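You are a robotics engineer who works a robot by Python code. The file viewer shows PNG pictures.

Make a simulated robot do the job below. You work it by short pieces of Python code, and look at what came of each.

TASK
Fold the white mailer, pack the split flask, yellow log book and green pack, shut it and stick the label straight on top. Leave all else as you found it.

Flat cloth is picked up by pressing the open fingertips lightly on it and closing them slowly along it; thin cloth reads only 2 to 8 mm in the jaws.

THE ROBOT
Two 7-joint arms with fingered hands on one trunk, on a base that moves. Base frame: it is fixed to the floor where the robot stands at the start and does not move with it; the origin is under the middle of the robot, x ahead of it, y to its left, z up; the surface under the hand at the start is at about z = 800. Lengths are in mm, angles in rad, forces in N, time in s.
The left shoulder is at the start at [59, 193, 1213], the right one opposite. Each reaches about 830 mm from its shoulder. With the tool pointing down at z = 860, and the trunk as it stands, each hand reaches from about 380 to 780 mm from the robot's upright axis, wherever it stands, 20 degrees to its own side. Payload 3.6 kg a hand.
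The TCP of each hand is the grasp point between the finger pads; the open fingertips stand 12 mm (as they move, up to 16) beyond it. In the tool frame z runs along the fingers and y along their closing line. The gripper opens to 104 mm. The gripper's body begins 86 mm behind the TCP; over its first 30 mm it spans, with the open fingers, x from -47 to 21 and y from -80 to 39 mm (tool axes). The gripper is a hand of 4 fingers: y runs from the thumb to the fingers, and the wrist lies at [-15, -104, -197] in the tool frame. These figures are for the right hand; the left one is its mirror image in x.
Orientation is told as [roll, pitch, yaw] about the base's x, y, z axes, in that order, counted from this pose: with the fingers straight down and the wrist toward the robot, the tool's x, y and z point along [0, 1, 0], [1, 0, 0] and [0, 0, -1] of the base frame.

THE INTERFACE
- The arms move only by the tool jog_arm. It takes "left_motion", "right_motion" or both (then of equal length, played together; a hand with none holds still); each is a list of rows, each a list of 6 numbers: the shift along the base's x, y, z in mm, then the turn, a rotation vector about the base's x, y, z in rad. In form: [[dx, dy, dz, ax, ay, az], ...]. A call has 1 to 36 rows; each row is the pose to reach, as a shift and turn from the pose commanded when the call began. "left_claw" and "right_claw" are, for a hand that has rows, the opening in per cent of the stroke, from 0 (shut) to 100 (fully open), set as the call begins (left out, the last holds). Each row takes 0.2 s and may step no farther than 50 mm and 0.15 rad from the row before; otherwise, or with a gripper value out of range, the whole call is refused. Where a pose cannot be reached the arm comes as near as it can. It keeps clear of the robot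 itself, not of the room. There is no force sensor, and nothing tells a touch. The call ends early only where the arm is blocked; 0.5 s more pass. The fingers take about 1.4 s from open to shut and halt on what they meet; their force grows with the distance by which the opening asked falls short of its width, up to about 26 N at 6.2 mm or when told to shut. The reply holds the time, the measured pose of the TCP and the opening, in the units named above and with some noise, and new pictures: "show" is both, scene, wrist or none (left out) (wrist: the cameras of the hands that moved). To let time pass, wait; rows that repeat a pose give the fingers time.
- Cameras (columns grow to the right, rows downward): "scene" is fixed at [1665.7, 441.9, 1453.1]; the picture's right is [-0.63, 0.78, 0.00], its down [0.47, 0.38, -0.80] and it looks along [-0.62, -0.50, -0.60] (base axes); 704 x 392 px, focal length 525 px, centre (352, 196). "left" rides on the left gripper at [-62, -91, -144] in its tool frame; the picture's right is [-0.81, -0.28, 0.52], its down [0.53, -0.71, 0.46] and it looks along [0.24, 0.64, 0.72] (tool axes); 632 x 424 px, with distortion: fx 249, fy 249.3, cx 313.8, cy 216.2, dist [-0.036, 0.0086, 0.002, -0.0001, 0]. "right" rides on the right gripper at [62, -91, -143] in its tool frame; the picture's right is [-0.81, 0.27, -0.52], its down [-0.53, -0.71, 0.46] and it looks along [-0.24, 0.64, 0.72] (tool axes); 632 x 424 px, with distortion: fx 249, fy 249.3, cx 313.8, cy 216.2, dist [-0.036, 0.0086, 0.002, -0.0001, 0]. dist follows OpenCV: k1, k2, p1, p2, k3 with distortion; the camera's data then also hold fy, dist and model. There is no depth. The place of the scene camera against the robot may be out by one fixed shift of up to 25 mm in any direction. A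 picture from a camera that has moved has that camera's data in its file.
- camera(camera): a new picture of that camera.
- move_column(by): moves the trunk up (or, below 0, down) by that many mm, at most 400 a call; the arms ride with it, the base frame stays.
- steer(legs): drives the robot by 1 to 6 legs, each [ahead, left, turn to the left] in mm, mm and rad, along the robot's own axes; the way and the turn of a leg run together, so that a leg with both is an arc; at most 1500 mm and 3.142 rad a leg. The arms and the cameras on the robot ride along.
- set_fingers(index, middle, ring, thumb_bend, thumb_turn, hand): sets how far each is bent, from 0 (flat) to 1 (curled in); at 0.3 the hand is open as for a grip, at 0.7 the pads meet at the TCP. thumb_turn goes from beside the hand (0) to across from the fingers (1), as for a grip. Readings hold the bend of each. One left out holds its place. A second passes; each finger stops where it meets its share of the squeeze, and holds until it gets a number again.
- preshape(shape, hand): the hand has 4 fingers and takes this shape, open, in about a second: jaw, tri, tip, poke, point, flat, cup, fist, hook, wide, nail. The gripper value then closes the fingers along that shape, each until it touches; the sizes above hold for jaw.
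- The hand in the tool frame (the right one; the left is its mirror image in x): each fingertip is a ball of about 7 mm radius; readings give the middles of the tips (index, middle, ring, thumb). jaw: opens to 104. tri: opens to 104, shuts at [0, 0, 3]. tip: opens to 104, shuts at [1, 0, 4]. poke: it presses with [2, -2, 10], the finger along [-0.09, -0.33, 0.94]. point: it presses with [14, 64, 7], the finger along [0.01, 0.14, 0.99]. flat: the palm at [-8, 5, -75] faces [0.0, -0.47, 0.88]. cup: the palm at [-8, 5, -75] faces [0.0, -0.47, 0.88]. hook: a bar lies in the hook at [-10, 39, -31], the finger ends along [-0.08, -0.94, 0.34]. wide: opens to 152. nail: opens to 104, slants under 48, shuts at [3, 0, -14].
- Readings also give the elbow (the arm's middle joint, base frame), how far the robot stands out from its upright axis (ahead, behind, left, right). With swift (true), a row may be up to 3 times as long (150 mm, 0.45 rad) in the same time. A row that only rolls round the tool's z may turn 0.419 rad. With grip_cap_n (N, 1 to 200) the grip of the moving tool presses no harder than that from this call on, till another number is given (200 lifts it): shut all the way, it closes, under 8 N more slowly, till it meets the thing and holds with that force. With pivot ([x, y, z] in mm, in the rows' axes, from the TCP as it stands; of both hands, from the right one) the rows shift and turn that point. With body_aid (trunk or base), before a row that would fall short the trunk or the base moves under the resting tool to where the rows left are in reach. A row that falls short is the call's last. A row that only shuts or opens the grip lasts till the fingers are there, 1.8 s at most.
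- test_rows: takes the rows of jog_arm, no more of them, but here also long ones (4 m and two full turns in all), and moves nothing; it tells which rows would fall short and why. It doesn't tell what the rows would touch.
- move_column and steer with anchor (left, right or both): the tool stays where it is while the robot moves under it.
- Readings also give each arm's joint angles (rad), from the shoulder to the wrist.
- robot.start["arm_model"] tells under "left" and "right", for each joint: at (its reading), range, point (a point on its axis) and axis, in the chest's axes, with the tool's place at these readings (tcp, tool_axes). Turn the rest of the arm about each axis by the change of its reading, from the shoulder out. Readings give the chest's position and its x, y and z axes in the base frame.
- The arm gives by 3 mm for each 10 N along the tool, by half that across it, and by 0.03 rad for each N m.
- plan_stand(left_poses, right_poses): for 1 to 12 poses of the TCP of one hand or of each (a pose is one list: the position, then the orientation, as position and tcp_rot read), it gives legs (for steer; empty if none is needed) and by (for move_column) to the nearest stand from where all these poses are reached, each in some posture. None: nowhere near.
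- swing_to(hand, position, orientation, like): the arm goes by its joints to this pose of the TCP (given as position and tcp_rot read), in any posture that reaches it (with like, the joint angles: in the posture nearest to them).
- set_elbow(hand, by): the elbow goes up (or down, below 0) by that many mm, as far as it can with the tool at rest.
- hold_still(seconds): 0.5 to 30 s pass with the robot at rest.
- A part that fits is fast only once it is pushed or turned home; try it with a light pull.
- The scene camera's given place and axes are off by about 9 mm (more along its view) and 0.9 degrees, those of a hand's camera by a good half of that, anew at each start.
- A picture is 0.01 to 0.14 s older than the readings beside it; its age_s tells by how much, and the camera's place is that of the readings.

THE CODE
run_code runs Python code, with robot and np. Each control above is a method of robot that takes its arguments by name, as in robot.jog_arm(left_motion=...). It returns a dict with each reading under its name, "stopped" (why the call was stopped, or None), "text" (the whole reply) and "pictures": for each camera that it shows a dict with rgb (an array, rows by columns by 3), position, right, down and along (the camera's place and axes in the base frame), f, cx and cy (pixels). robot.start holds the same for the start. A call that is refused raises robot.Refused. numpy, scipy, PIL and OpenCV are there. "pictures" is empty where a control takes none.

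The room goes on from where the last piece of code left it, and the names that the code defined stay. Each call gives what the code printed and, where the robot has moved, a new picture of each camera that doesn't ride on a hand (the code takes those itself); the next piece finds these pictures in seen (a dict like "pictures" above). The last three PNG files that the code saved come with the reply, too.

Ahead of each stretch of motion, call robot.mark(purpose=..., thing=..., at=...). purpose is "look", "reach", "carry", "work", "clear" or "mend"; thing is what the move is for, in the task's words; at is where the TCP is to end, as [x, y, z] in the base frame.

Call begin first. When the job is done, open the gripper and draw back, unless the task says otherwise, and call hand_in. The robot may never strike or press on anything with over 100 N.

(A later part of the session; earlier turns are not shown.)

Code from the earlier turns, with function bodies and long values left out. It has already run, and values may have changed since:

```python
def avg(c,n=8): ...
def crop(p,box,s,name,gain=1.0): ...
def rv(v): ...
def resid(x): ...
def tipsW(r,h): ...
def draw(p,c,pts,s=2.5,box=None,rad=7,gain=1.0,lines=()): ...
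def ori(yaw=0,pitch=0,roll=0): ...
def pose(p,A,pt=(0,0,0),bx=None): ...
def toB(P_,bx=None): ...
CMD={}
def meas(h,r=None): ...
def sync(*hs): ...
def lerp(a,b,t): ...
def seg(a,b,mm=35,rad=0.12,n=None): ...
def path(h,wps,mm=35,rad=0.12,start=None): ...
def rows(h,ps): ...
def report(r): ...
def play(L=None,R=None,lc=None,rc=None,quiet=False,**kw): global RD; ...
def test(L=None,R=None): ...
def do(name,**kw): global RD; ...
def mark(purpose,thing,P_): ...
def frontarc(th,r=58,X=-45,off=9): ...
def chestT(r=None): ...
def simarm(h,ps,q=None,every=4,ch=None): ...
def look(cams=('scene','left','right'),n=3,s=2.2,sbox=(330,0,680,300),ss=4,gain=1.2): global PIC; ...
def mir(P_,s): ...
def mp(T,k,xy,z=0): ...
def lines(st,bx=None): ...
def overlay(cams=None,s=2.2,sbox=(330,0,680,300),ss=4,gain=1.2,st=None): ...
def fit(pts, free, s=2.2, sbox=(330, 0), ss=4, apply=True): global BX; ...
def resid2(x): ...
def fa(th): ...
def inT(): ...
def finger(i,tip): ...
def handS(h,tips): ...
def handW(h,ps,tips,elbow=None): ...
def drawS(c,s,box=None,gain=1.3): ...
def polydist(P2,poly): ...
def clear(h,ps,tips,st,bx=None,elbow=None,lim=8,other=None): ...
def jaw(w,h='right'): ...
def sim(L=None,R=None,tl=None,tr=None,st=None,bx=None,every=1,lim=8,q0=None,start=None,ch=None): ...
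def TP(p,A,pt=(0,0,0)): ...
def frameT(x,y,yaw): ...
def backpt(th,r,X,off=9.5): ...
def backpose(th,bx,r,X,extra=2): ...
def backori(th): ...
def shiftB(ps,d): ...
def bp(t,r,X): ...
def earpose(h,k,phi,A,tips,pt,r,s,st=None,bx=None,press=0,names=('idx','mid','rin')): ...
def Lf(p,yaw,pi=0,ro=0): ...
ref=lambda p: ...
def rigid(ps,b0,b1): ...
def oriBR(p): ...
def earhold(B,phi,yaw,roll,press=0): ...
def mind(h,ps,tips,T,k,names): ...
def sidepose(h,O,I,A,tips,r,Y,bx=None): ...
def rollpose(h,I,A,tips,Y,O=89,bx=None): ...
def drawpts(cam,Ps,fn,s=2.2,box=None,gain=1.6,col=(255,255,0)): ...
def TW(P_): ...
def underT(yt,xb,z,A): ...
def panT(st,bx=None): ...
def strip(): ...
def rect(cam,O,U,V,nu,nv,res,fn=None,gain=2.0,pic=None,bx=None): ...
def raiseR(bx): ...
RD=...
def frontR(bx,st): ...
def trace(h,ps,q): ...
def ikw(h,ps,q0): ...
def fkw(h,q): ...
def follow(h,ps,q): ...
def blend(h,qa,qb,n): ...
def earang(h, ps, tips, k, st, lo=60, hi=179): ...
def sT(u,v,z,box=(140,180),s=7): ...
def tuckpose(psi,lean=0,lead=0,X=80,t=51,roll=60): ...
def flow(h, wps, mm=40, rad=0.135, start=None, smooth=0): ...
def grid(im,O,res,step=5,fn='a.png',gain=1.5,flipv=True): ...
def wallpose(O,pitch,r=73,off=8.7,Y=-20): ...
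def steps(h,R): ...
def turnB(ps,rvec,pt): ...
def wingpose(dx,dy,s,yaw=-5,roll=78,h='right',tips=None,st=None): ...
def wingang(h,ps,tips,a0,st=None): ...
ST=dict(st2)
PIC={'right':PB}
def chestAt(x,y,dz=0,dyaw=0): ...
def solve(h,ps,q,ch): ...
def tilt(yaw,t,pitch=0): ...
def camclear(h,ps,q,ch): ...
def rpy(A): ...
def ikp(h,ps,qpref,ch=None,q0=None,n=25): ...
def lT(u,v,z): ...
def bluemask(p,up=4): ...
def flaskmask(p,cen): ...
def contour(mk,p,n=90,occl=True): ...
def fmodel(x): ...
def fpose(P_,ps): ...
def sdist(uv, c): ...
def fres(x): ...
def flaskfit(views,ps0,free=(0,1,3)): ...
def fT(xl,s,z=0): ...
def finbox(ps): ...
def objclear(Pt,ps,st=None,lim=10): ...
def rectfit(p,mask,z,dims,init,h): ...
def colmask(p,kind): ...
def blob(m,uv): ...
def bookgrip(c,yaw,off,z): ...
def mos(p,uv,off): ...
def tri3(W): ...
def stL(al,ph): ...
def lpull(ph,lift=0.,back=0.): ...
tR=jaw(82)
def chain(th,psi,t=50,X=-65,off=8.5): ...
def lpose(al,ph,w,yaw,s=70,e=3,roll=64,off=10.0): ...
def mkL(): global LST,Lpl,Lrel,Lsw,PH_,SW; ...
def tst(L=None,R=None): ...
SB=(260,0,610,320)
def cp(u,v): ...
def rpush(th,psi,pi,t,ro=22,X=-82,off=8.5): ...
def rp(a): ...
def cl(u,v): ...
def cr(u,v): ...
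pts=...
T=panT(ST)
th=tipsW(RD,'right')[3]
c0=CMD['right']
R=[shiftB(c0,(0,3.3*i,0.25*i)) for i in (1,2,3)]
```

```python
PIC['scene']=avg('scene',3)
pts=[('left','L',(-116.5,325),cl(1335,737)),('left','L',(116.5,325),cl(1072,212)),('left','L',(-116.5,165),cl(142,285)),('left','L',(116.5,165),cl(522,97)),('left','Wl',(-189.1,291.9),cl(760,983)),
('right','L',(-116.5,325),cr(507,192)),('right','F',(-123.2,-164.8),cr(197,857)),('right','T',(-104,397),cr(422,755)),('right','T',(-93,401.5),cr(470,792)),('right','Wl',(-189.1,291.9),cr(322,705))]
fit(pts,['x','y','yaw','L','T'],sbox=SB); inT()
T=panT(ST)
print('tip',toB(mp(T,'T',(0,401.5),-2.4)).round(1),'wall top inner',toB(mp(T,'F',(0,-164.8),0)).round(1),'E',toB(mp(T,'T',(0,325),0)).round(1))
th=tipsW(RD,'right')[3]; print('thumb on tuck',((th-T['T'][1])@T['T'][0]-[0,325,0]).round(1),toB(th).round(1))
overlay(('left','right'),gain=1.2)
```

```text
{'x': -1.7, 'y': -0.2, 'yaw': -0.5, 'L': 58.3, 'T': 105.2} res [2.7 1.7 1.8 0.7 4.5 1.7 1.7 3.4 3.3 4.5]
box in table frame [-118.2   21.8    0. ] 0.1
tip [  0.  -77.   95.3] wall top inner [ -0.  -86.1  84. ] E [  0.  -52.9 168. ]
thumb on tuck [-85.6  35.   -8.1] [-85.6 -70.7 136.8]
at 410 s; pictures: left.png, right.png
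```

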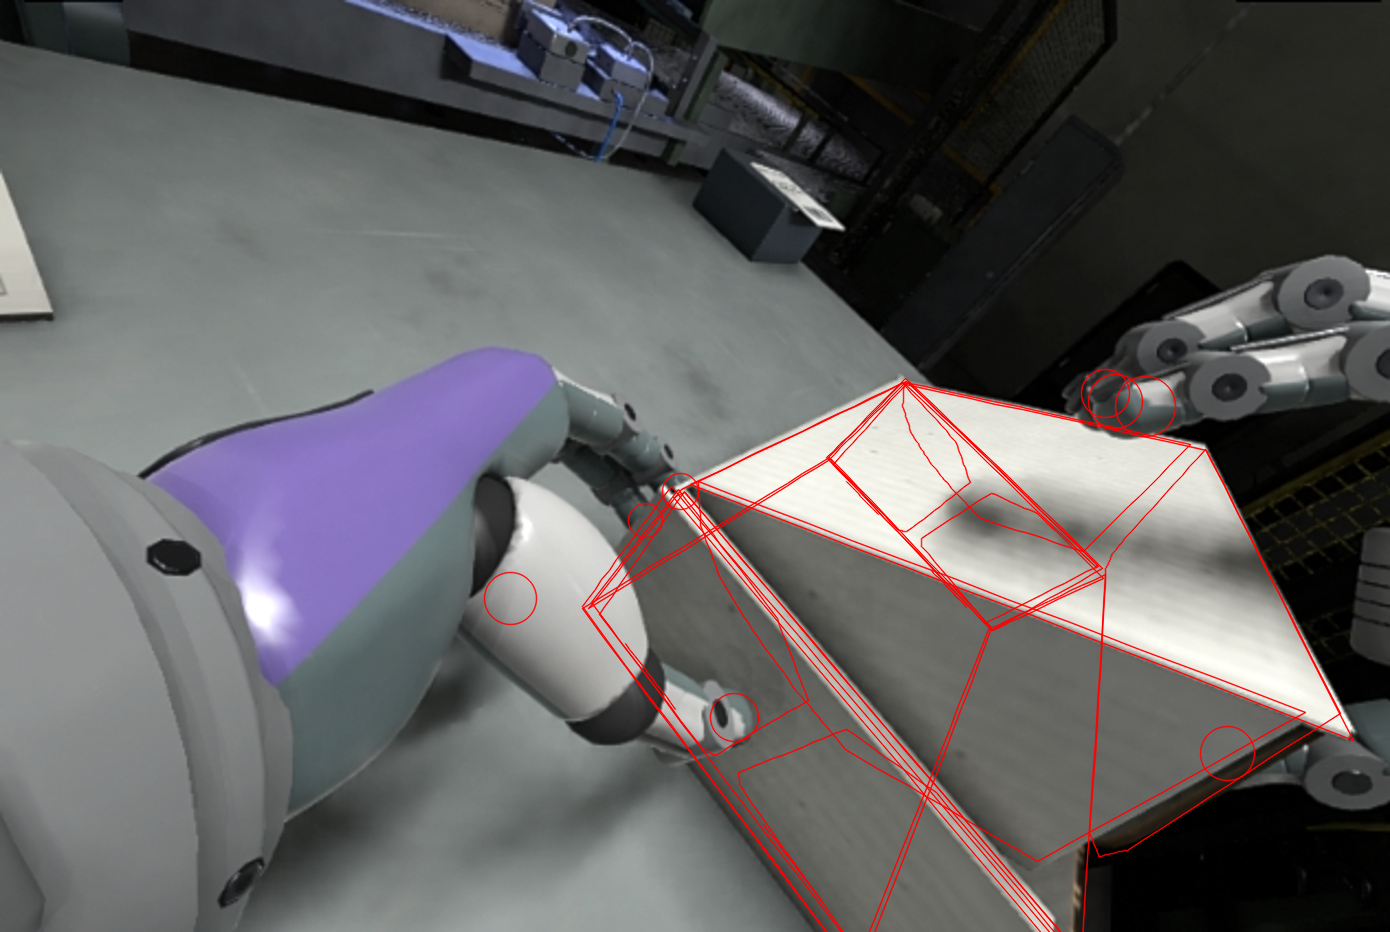

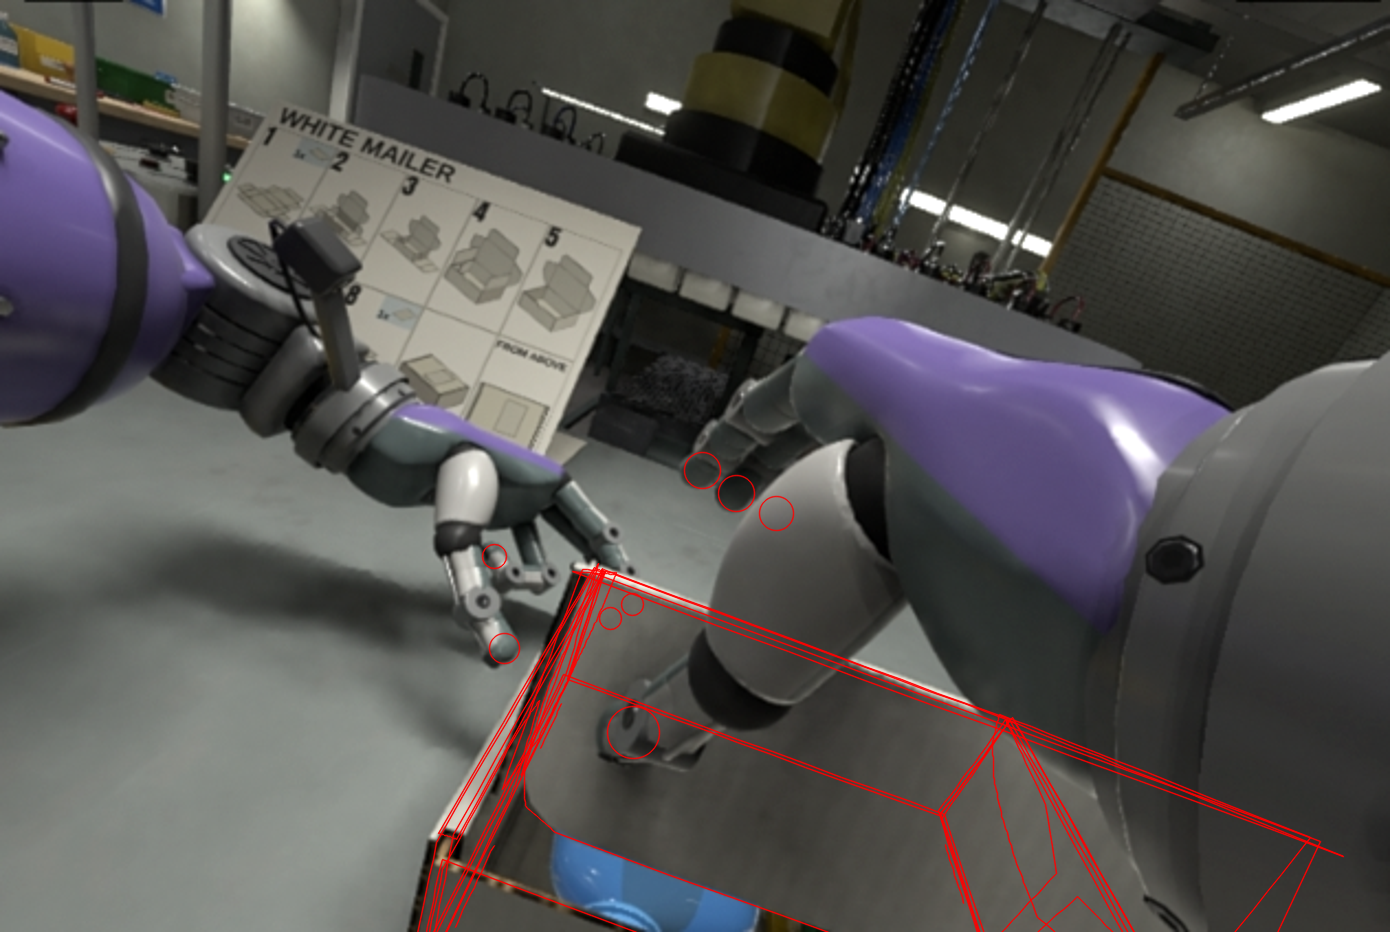

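```python
c0=CMD['right']; th0=toB(tipsW(RD,'right')[3])
def arcshift(p,d): 
    v=np.array(p)-[0,82,84]; return rv([np.radians(d),0,0])@v-v
R=[shiftB(c0,arcshift(th0,d)+[0,-0.08*d,0]) for d in (3,6,9,11.5,13.5)]
print([toB(p[0]).round(1).tolist() for p in R],tst(R=R))
ok=play(R=R)
look(('left','right'),n=3,gain=1.2)
```

```text
[[-83.1, -30.5, 153.0], [-83.1, -32.8, 144.9], [-83.1, -34.8, 136.6], [-83.1, -36.1, 129.6], [-83.1, -36.9, 124.0]] every row is in reach
left tcp [-130.1   55.1   63. ] err [-2.   1.9 -0.5] [-0. -2.  8.] w 68.2 bend [0.45, 0.45, 0.95, 0.44, 0.99] elbow [-361. -213.  238.]
   tips [[-101.9, 84.6, 65.3], [-111.1, 89.0, 50.5], [-185.0, 80.2, 67.8], [-149.2, 17.7, 65.6]] q [ 1.01  0.82 -0.69  1.05  2.19 -1.17 -0.33]
right tcp [-84.5 -37.5 124.4] err [-1.4 -0.6  0.4] [-7. -0.  4.] w 81.1 bend [0.38, 0.39, 0.39, 0.4, 0.99] elbow [ 272. -272.  174.]
   tips [[-91.4, 5.2, 145.7], [-75.7, 8.2, 140.6], [-58.2, 9.4, 138.3], [-84.8, -78.6, 97.3]] q [ 1.09  0.2  -1.42  2.02 -0.34 -1.32  1.45]
t 411.6 stopped None chest [  11. -444.  422.] {"right joints allow a turn about the tool's z of": [1.222, -3.142]}
at 412 s; pictures: scene, left.png, right.png
```

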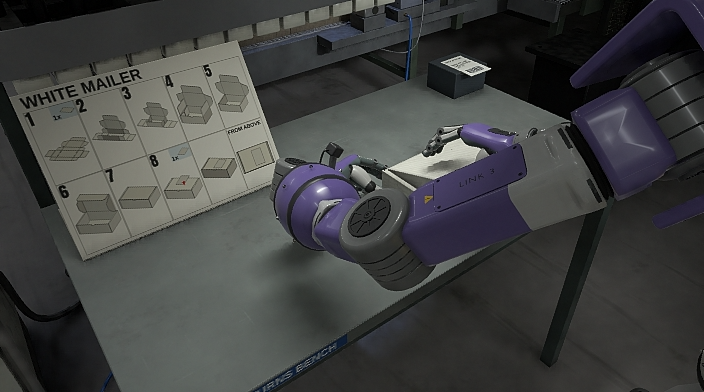

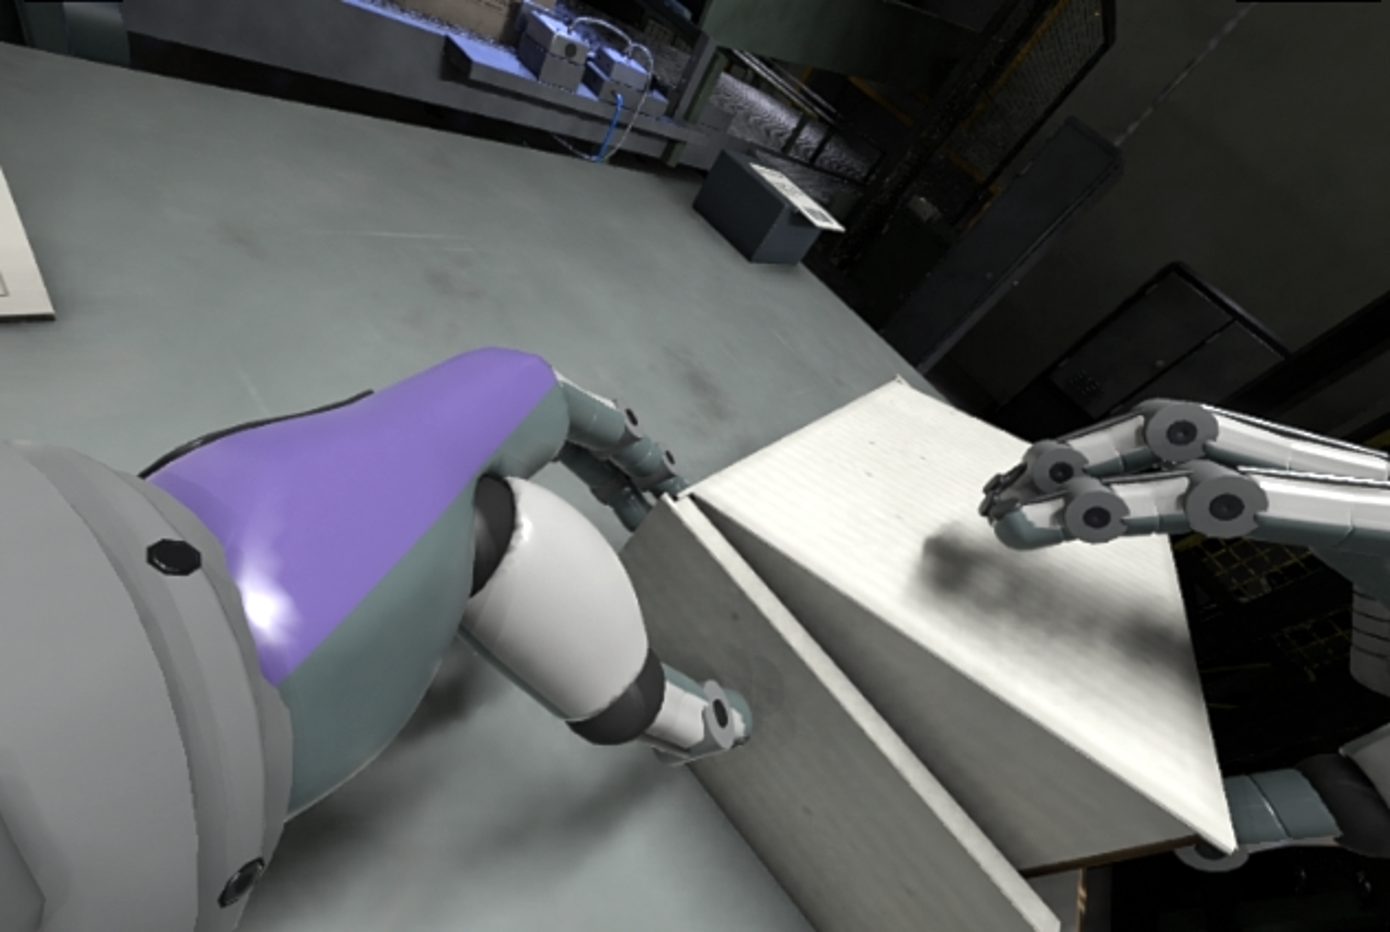

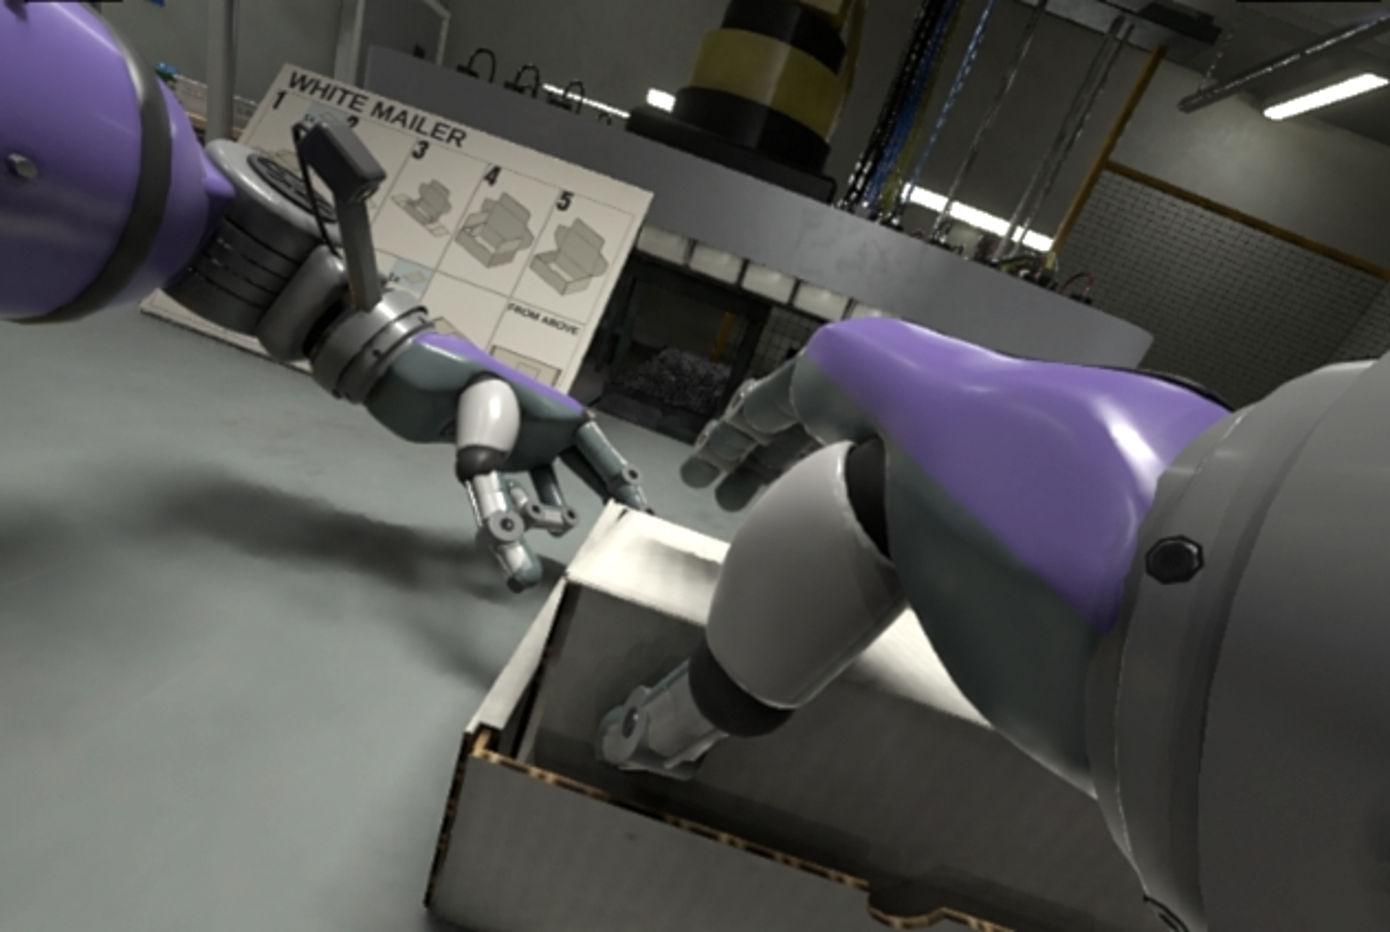

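```python
c0=CMD['right']; fR=tR[:2].mean(0)
def lidpress(th,s=135,X=-66,pi=25,ro=6,off=8.2):
    st={**ST,'L':90-th}; return pose(toB(mp(panT(st),'L',(X,165+s),-1.2-off)),ori(0,pi,ro),fR)
Ra=flow('right',[shiftB(c0,(0,-9,3))+(9,),lidpress(26,pi=26,ro=10)+(22,)])
Rb=[lidpress(t) for t in (21,16,11,6.5,3,0,-2,-3)]
print(len(Ra),steps('right',Ra+Rb),tst(R=Ra+Rb))
ths=[19]*len(Ra)+[19,16,11,6.5,3,0,0,0]
sim(R=Ra+Rb,st=lambda i:{**ST,'L':90-ths[i],'T':88+0.5*ths[i]},lim=12)
mark('work','white mailer',Rb[-1])
ok=play(R=Ra+Rb[:5])
look(('left','right'),n=3,gain=1.2)
```

```text
3 [20.97  0.09] every row is in reach
0  R q4=2.1 q6=-1.3 {F: th6:4i, T: th6:-0o}
1  R q4=2.1 q6=-1.5 {}
2  R q4=2.2 q6=-1.6 {}
3  R q4=2.1 q6=-1.7 {L: mid6:5o}
4  R q4=2.1 q6=-1.7 {L: mid6:0o}
5  R q4=2.1 q6=-1.7 {L: mid6:0o}
6  R q4=2.1 q6=-1.7 {L: mid6:0o}
7  R q4=2.1 q6=-1.6 {L: mid6:0o}
8  R q4=2.0 q6=-1.6 {L: mid6:0o}
9  R q4=2.0 q6=-1.6 {L: mid6:-5o}
10  R q4=2.0 q6=-1.6 {L: mid6:-7o}
left tcp [-128.6   52.8   62.7] err [-0.5 -0.5 -0.8] [-1. -3.  2.] w 68.1 bend [0.44, 0.45, 0.95, 0.44, 0.99] elbow [-361. -213.  238.]
   tips [[-100.5, 83.8, 65.0], [-109.4, 86.6, 50.2], [-183.4, 78.2, 67.3], [-147.9, 15.5, 65.3]] q [ 1.01  0.82 -0.69  1.05  2.19 -1.18 -0.33]
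right tcp [-67.7 -97.5  86.4] err [0.2 0.8 2. ] [ 5.  3. -1.] w 84.1 bend [0.38, 0.37, 0.38, 0.38, 0.98] elbow [ 250. -286.  156.]
   tips [[-74.9, -51.7, 104.5], [-56.2, -50.3, 102.9], [-39.7, -52.7, 103.2], [-67.8, -140.5, 63.3]] q [ 1.03  0.14 -1.56  2.06 -0.45 -1.64  1.38]
t 413.7 stopped None chest [  11. -444.  422.] {"right joints allow a turn about the tool's z of": [1.047, -2.269]}
at 414 s; pictures: scene, left.png, right.png
```

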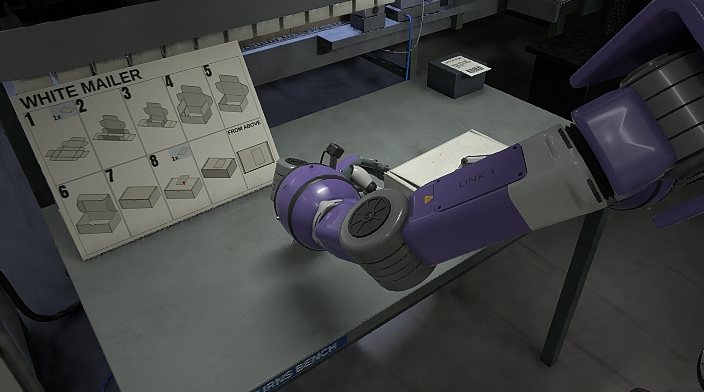

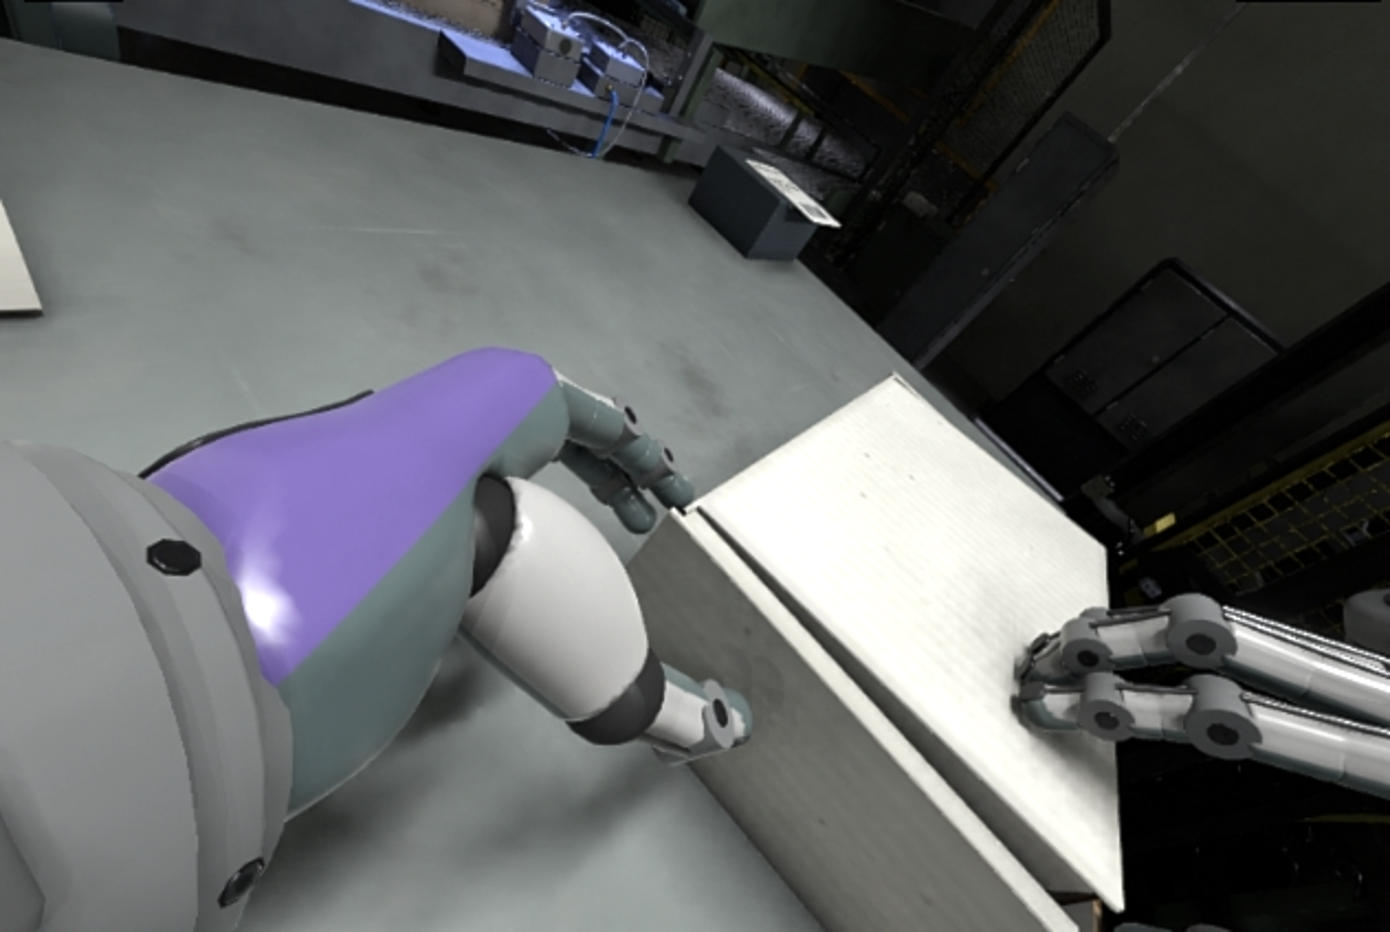

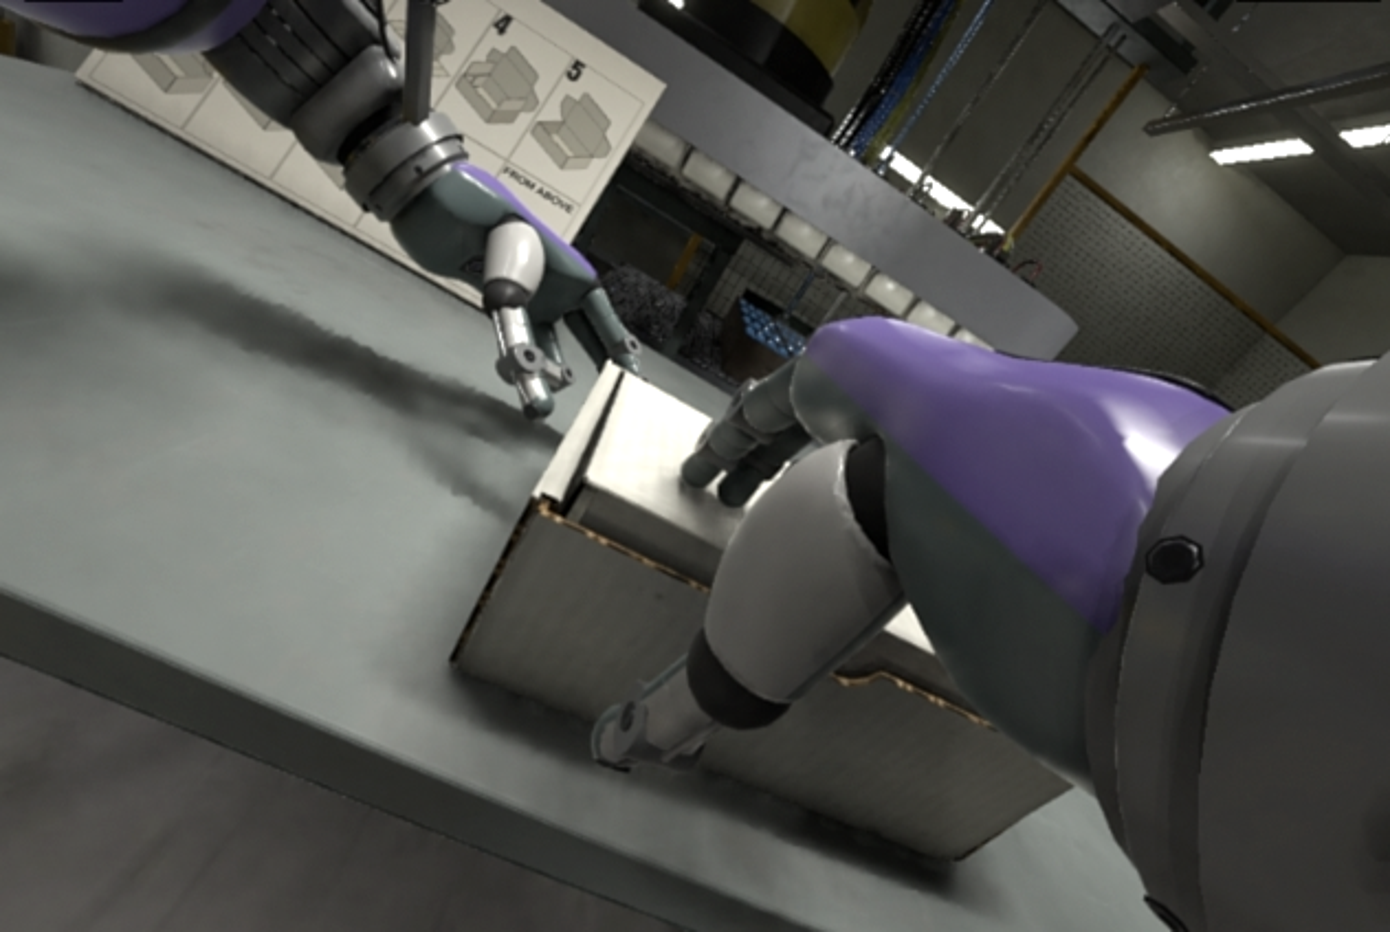

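```python
ok=play(R=Rb[5:]+[Rb[-1]]*4)
look(('left','right'),n=3,gain=1.0)
```

```text
left tcp [-128.5   52.6   62.7] err [-0.4 -0.6 -0.8] [-1. -3.  2.] w 68.1 bend [0.44, 0.45, 0.95, 0.44, 0.99] elbow [-361. -213.  238.]
   tips [[-100.5, 83.6, 65.0], [-109.3, 86.4, 50.2], [-183.3, 78.0, 67.3], [-147.9, 15.3, 65.3]] q [ 1.01  0.82 -0.69  1.05  2.19 -1.18 -0.33]
right tcp [-69.1 -97.8  73.5] err [-1.2  1.4  3.2] [ 8.  2. -0.] w 83.8 bend [0.38, 0.38, 0.38, 0.38, 0.98] elbow [ 252. -291.  152.]
   tips [[-76.3, -52.1, 91.8], [-58.5, -50.9, 90.2], [-41.1, -53.0, 90.5], [-69.1, -140.7, 50.3]] q [ 1.01  0.15 -1.57  2.03 -0.48 -1.61  1.41]
t 415.4 stopped None chest [  11. -444.  422.] {"right joints allow a turn about the tool's z of": [1.047, -2.269]}
at 415 s; pictures: scene, left.png, right.png
```

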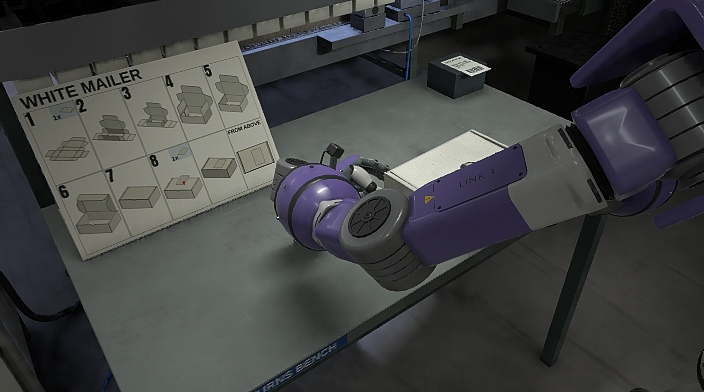

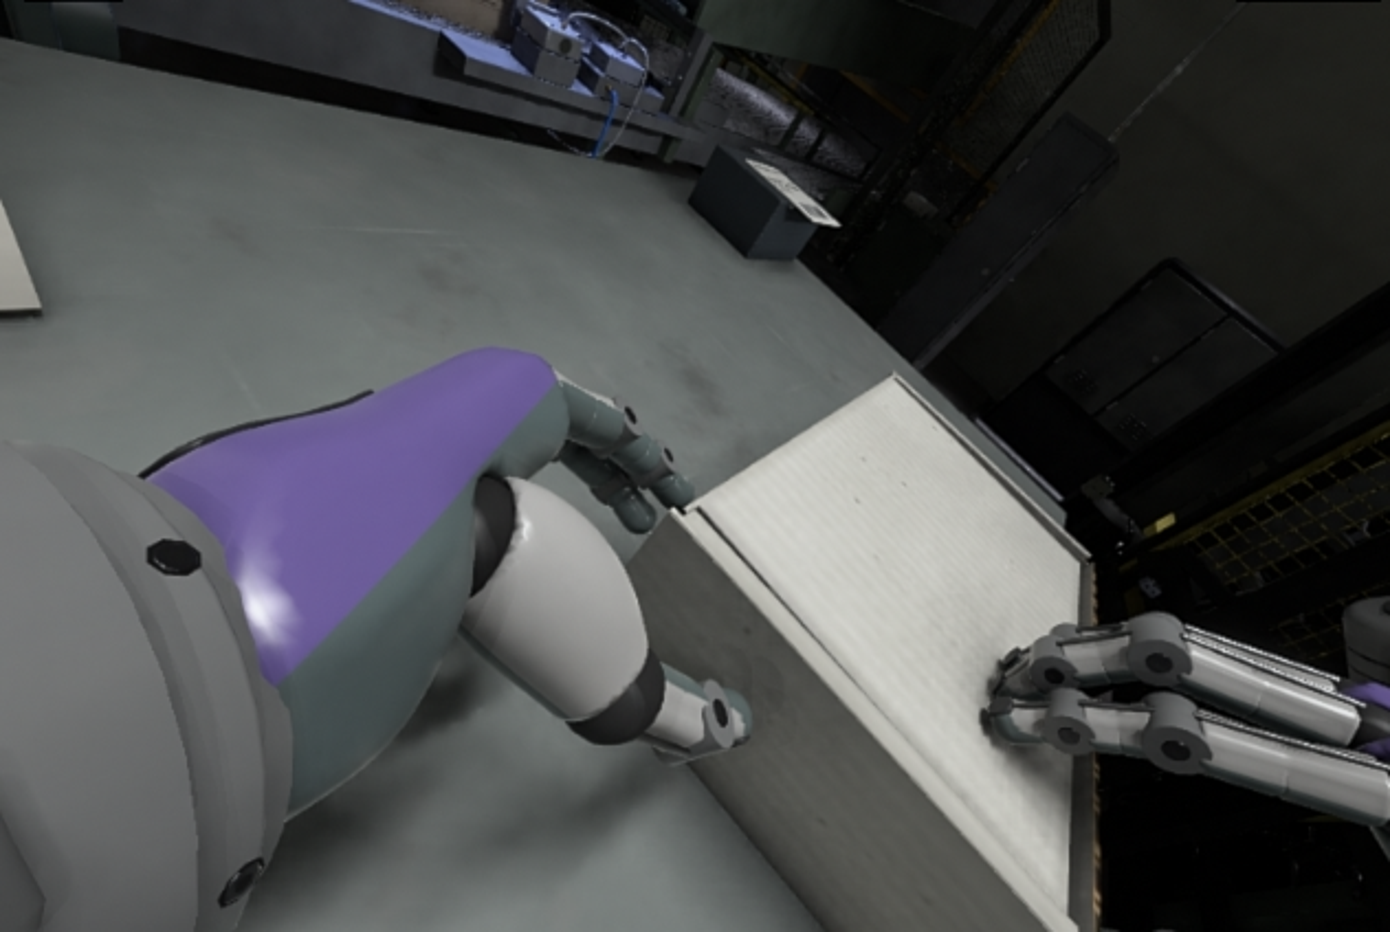

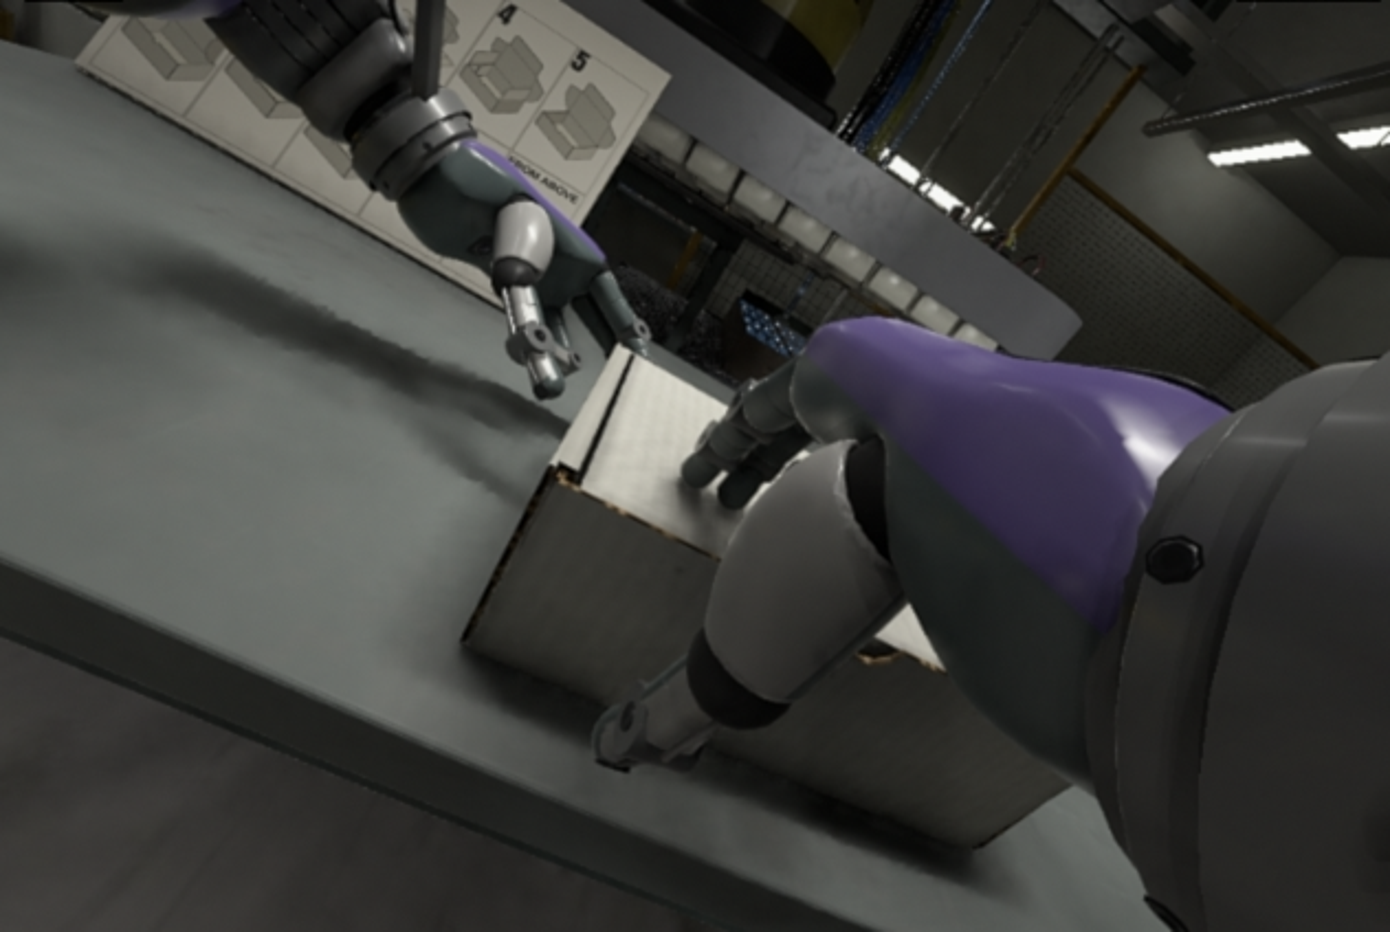

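```python
ST.update(L=90,T=90,Wl=89)
look(['scene','left','right'],4,sbox=SB)
```

```text
at 415 s; pictures: scene.png, left.png, right.png
```

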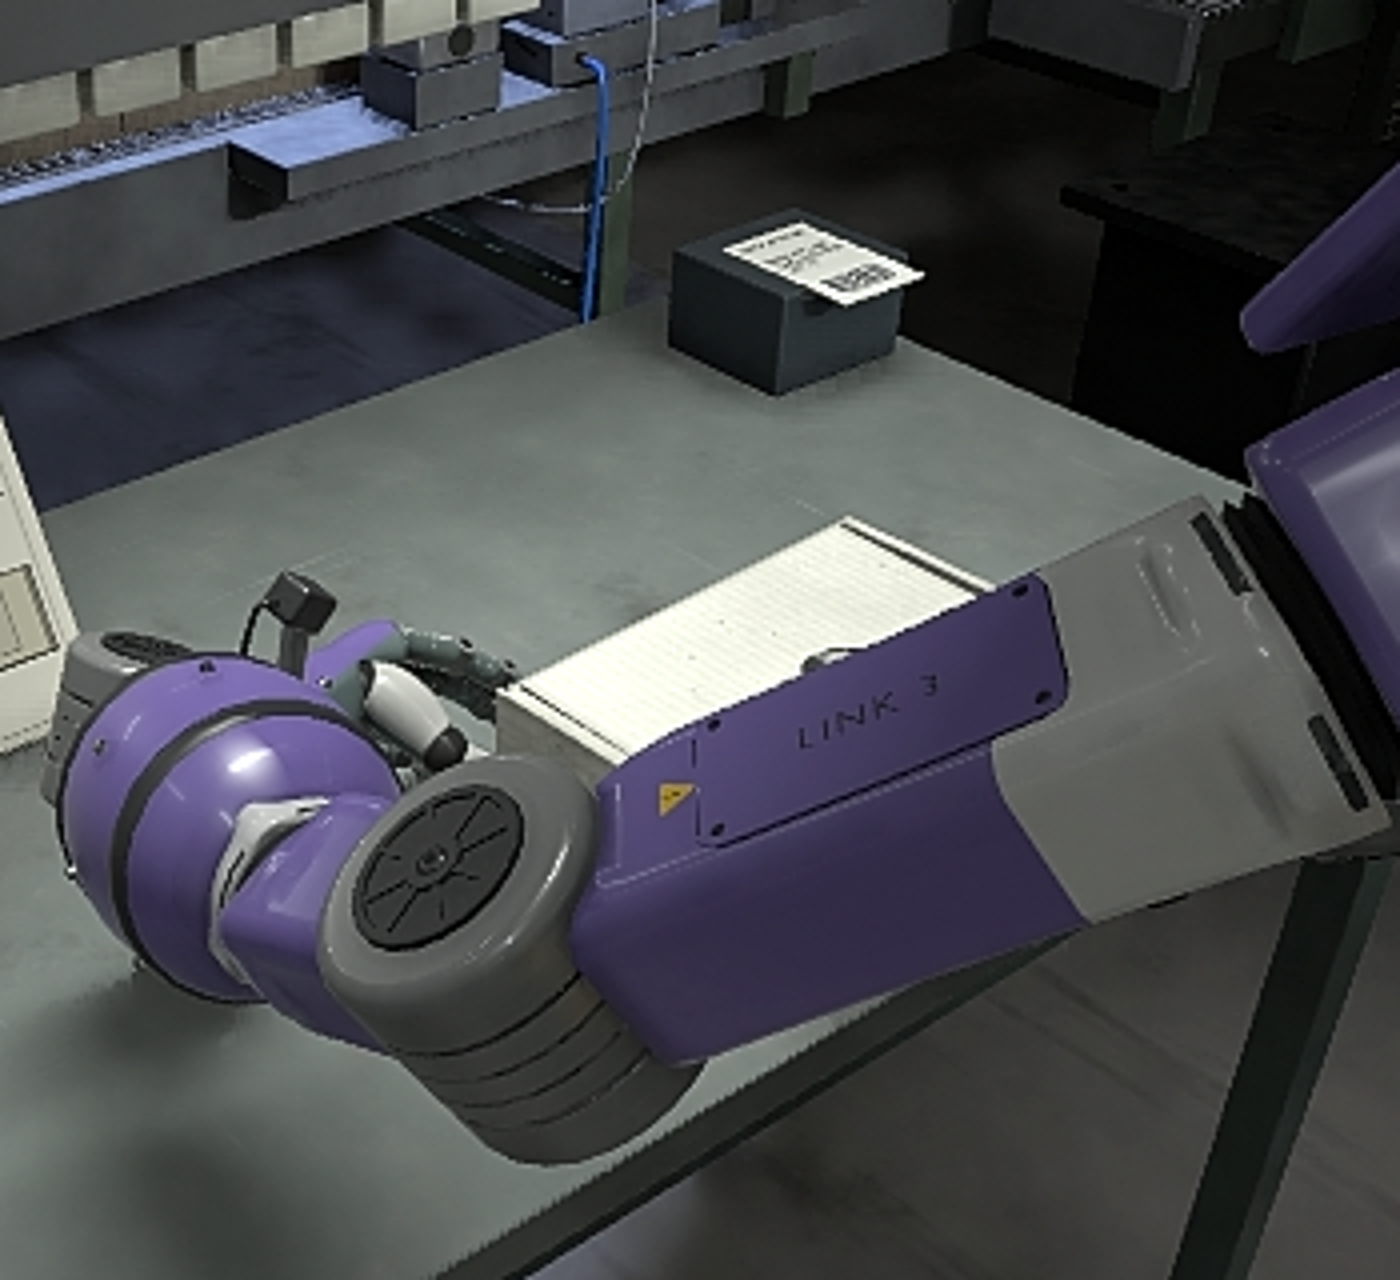

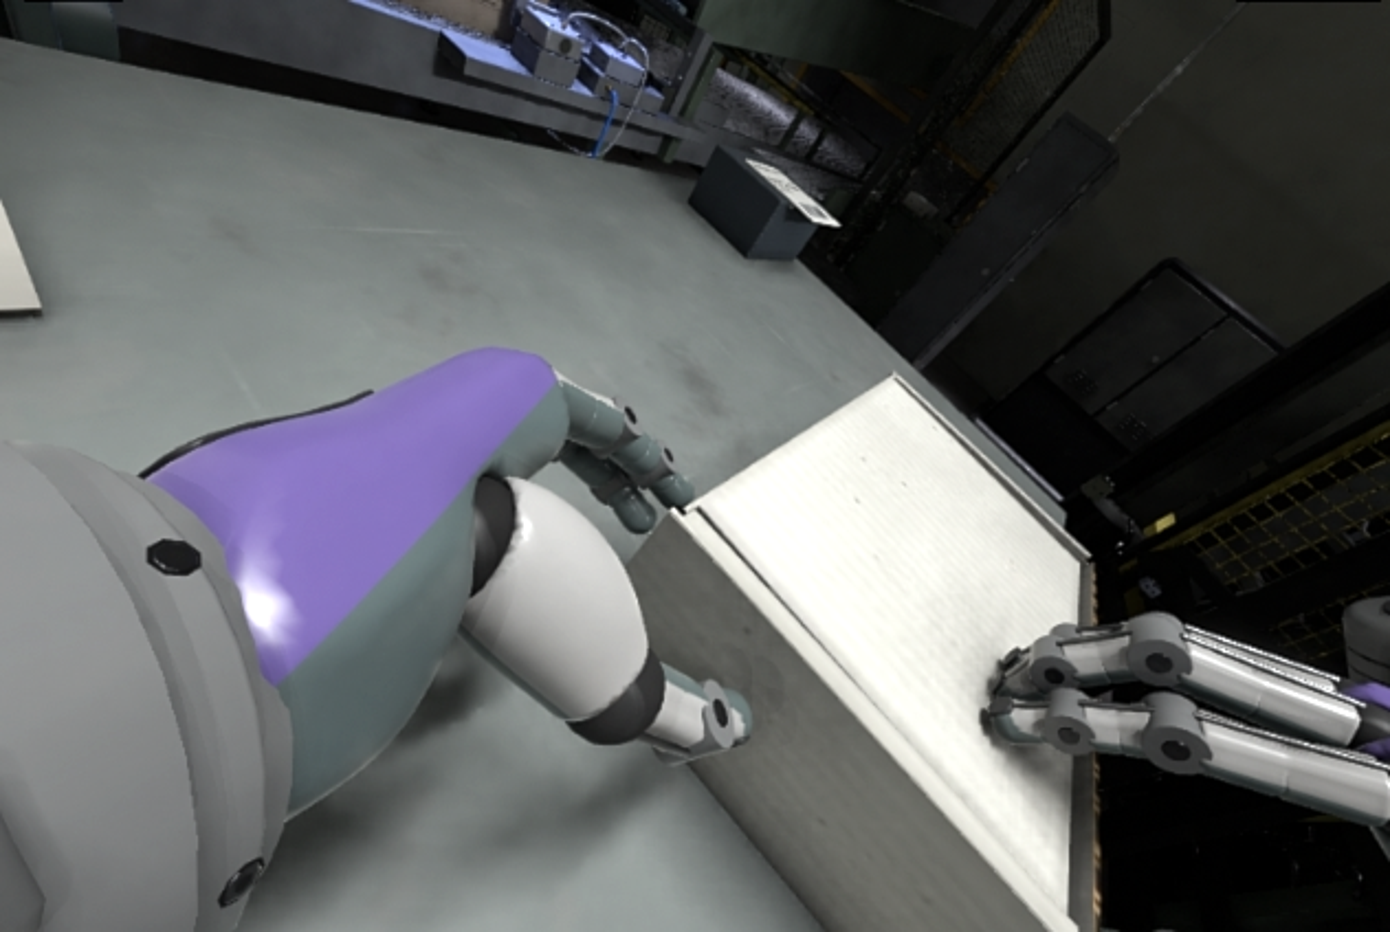

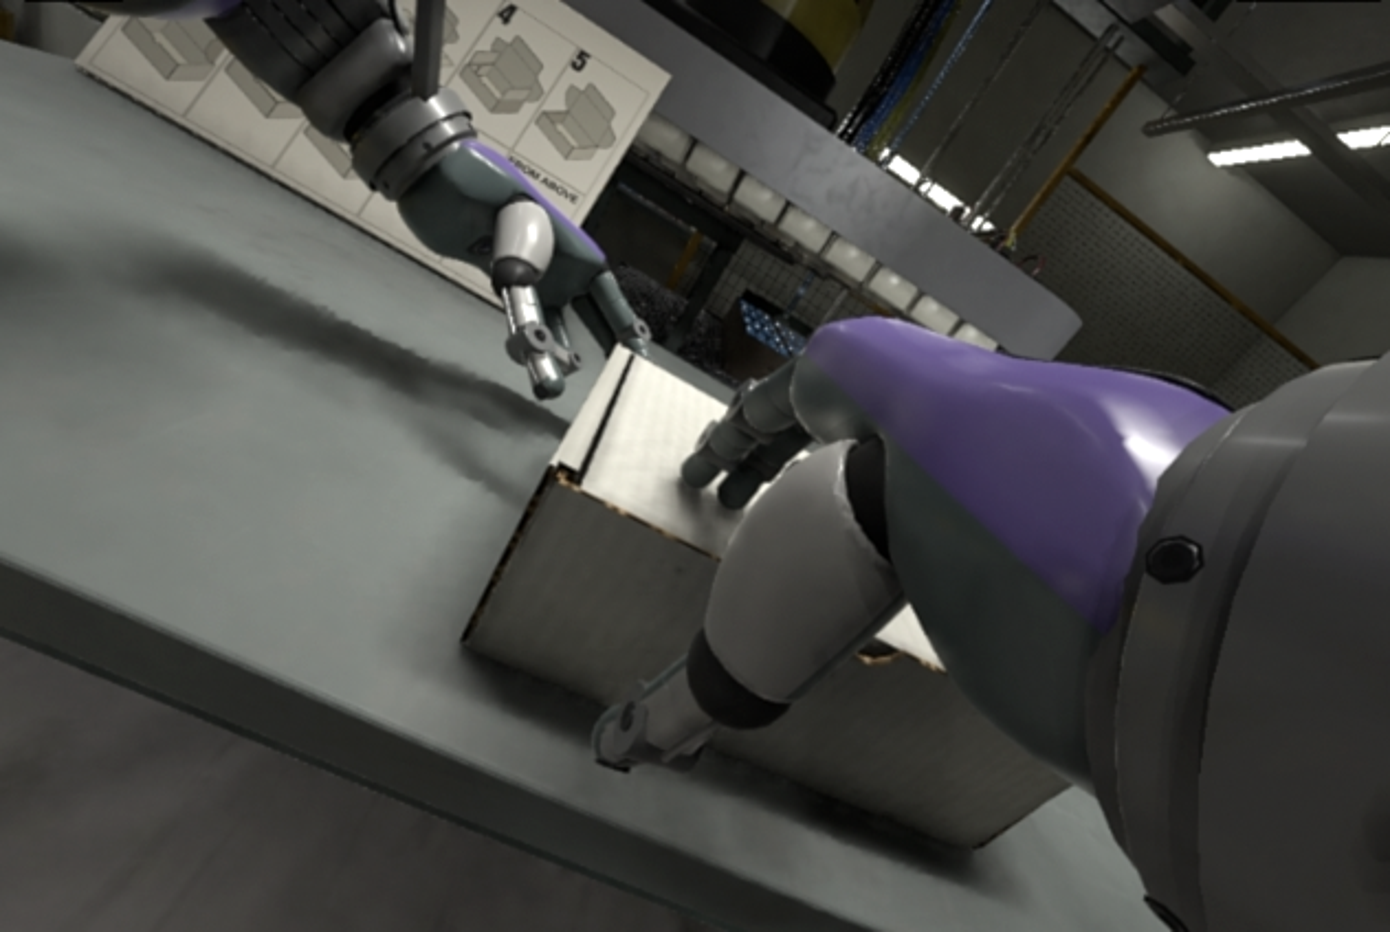

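```python
print([ (j['range']) for j in robot.start['arm_model']['right']['joints']] if 'joints' in robot.start['arm_model']['right'] else robot.start['arm_model']['right'])
print(RD['stands out'],RD['trunk travel left (down, up)'],RD['robot x, y, heading'])
print(RD['left_fingertips'],RD['right_fingertips'])
print(chestT())
```

```text
{'at': [1.32348, 0.75136, -0.87528, 2.09405, -2.47296, 1.62682, -2.16543], 'range': [[-1.15192, 2.96706], [-0.40143, 2.56563], [-2.56563, 2.56563], [0.03491, 2.51327], [-2.86234, 2.86234], [-2.00713, 2.00713], [-3.00197, 3.00197]], 'point': [[20.0, -124.6, 0.0], [20.0, -192.6, 0.0], [86.3, -256.5, -16.7], [260.5, -389.2, -41.4], [308.5, -322.1, 8.8], [352.0, -160.1, 109.9], [400.1, -160.1, 83.3]], 'axis': [[0.0, -1.0, 0.0], [-0.2448, 0.0, -0.9696], [0.7085, -0.6826, -0.1789], [-0.2361, -0.4682, 0.8515], [0.222, 0.8271, 0.5164], [-0.4012, 0.5602, -0.7248], [0.8749, 0.0, -0.4843]], 'slides': [False, False, False, False, False, False, False], 'tcp': [527.7, -145.1, -27.7], 'tool_axes': [[0.0, 1.0, -0.0001], [0.9133, 0.0, 0.4072], [0.4072, -0.0001, -0.9133]]}
[587.0, 260.0, 507.0, 269.0] [-443.0, 93.0] [1005.6, 536.2, -1.989]
[[-9.0, 40.7, 4.1], [8.4, 39.8, 3.3], [25.3, -7.1, -54.6], [-0.4, -42.0, 3.0]] [[6.9, 49.1, 3.9], [-11.0, 49.6, 3.9], [-28.2, 47.8, 0.9], [-0.3, -48.7, 2.5]]
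(array([ 989.6,  499.3, 1221.7]), array([[-0.38,  0.91, -0.17],
       [-0.83, -0.41, -0.37],
       [-0.41,  0.  ,  0.91]]))
at 415 s; pictures: none, as the robot has not moved
```

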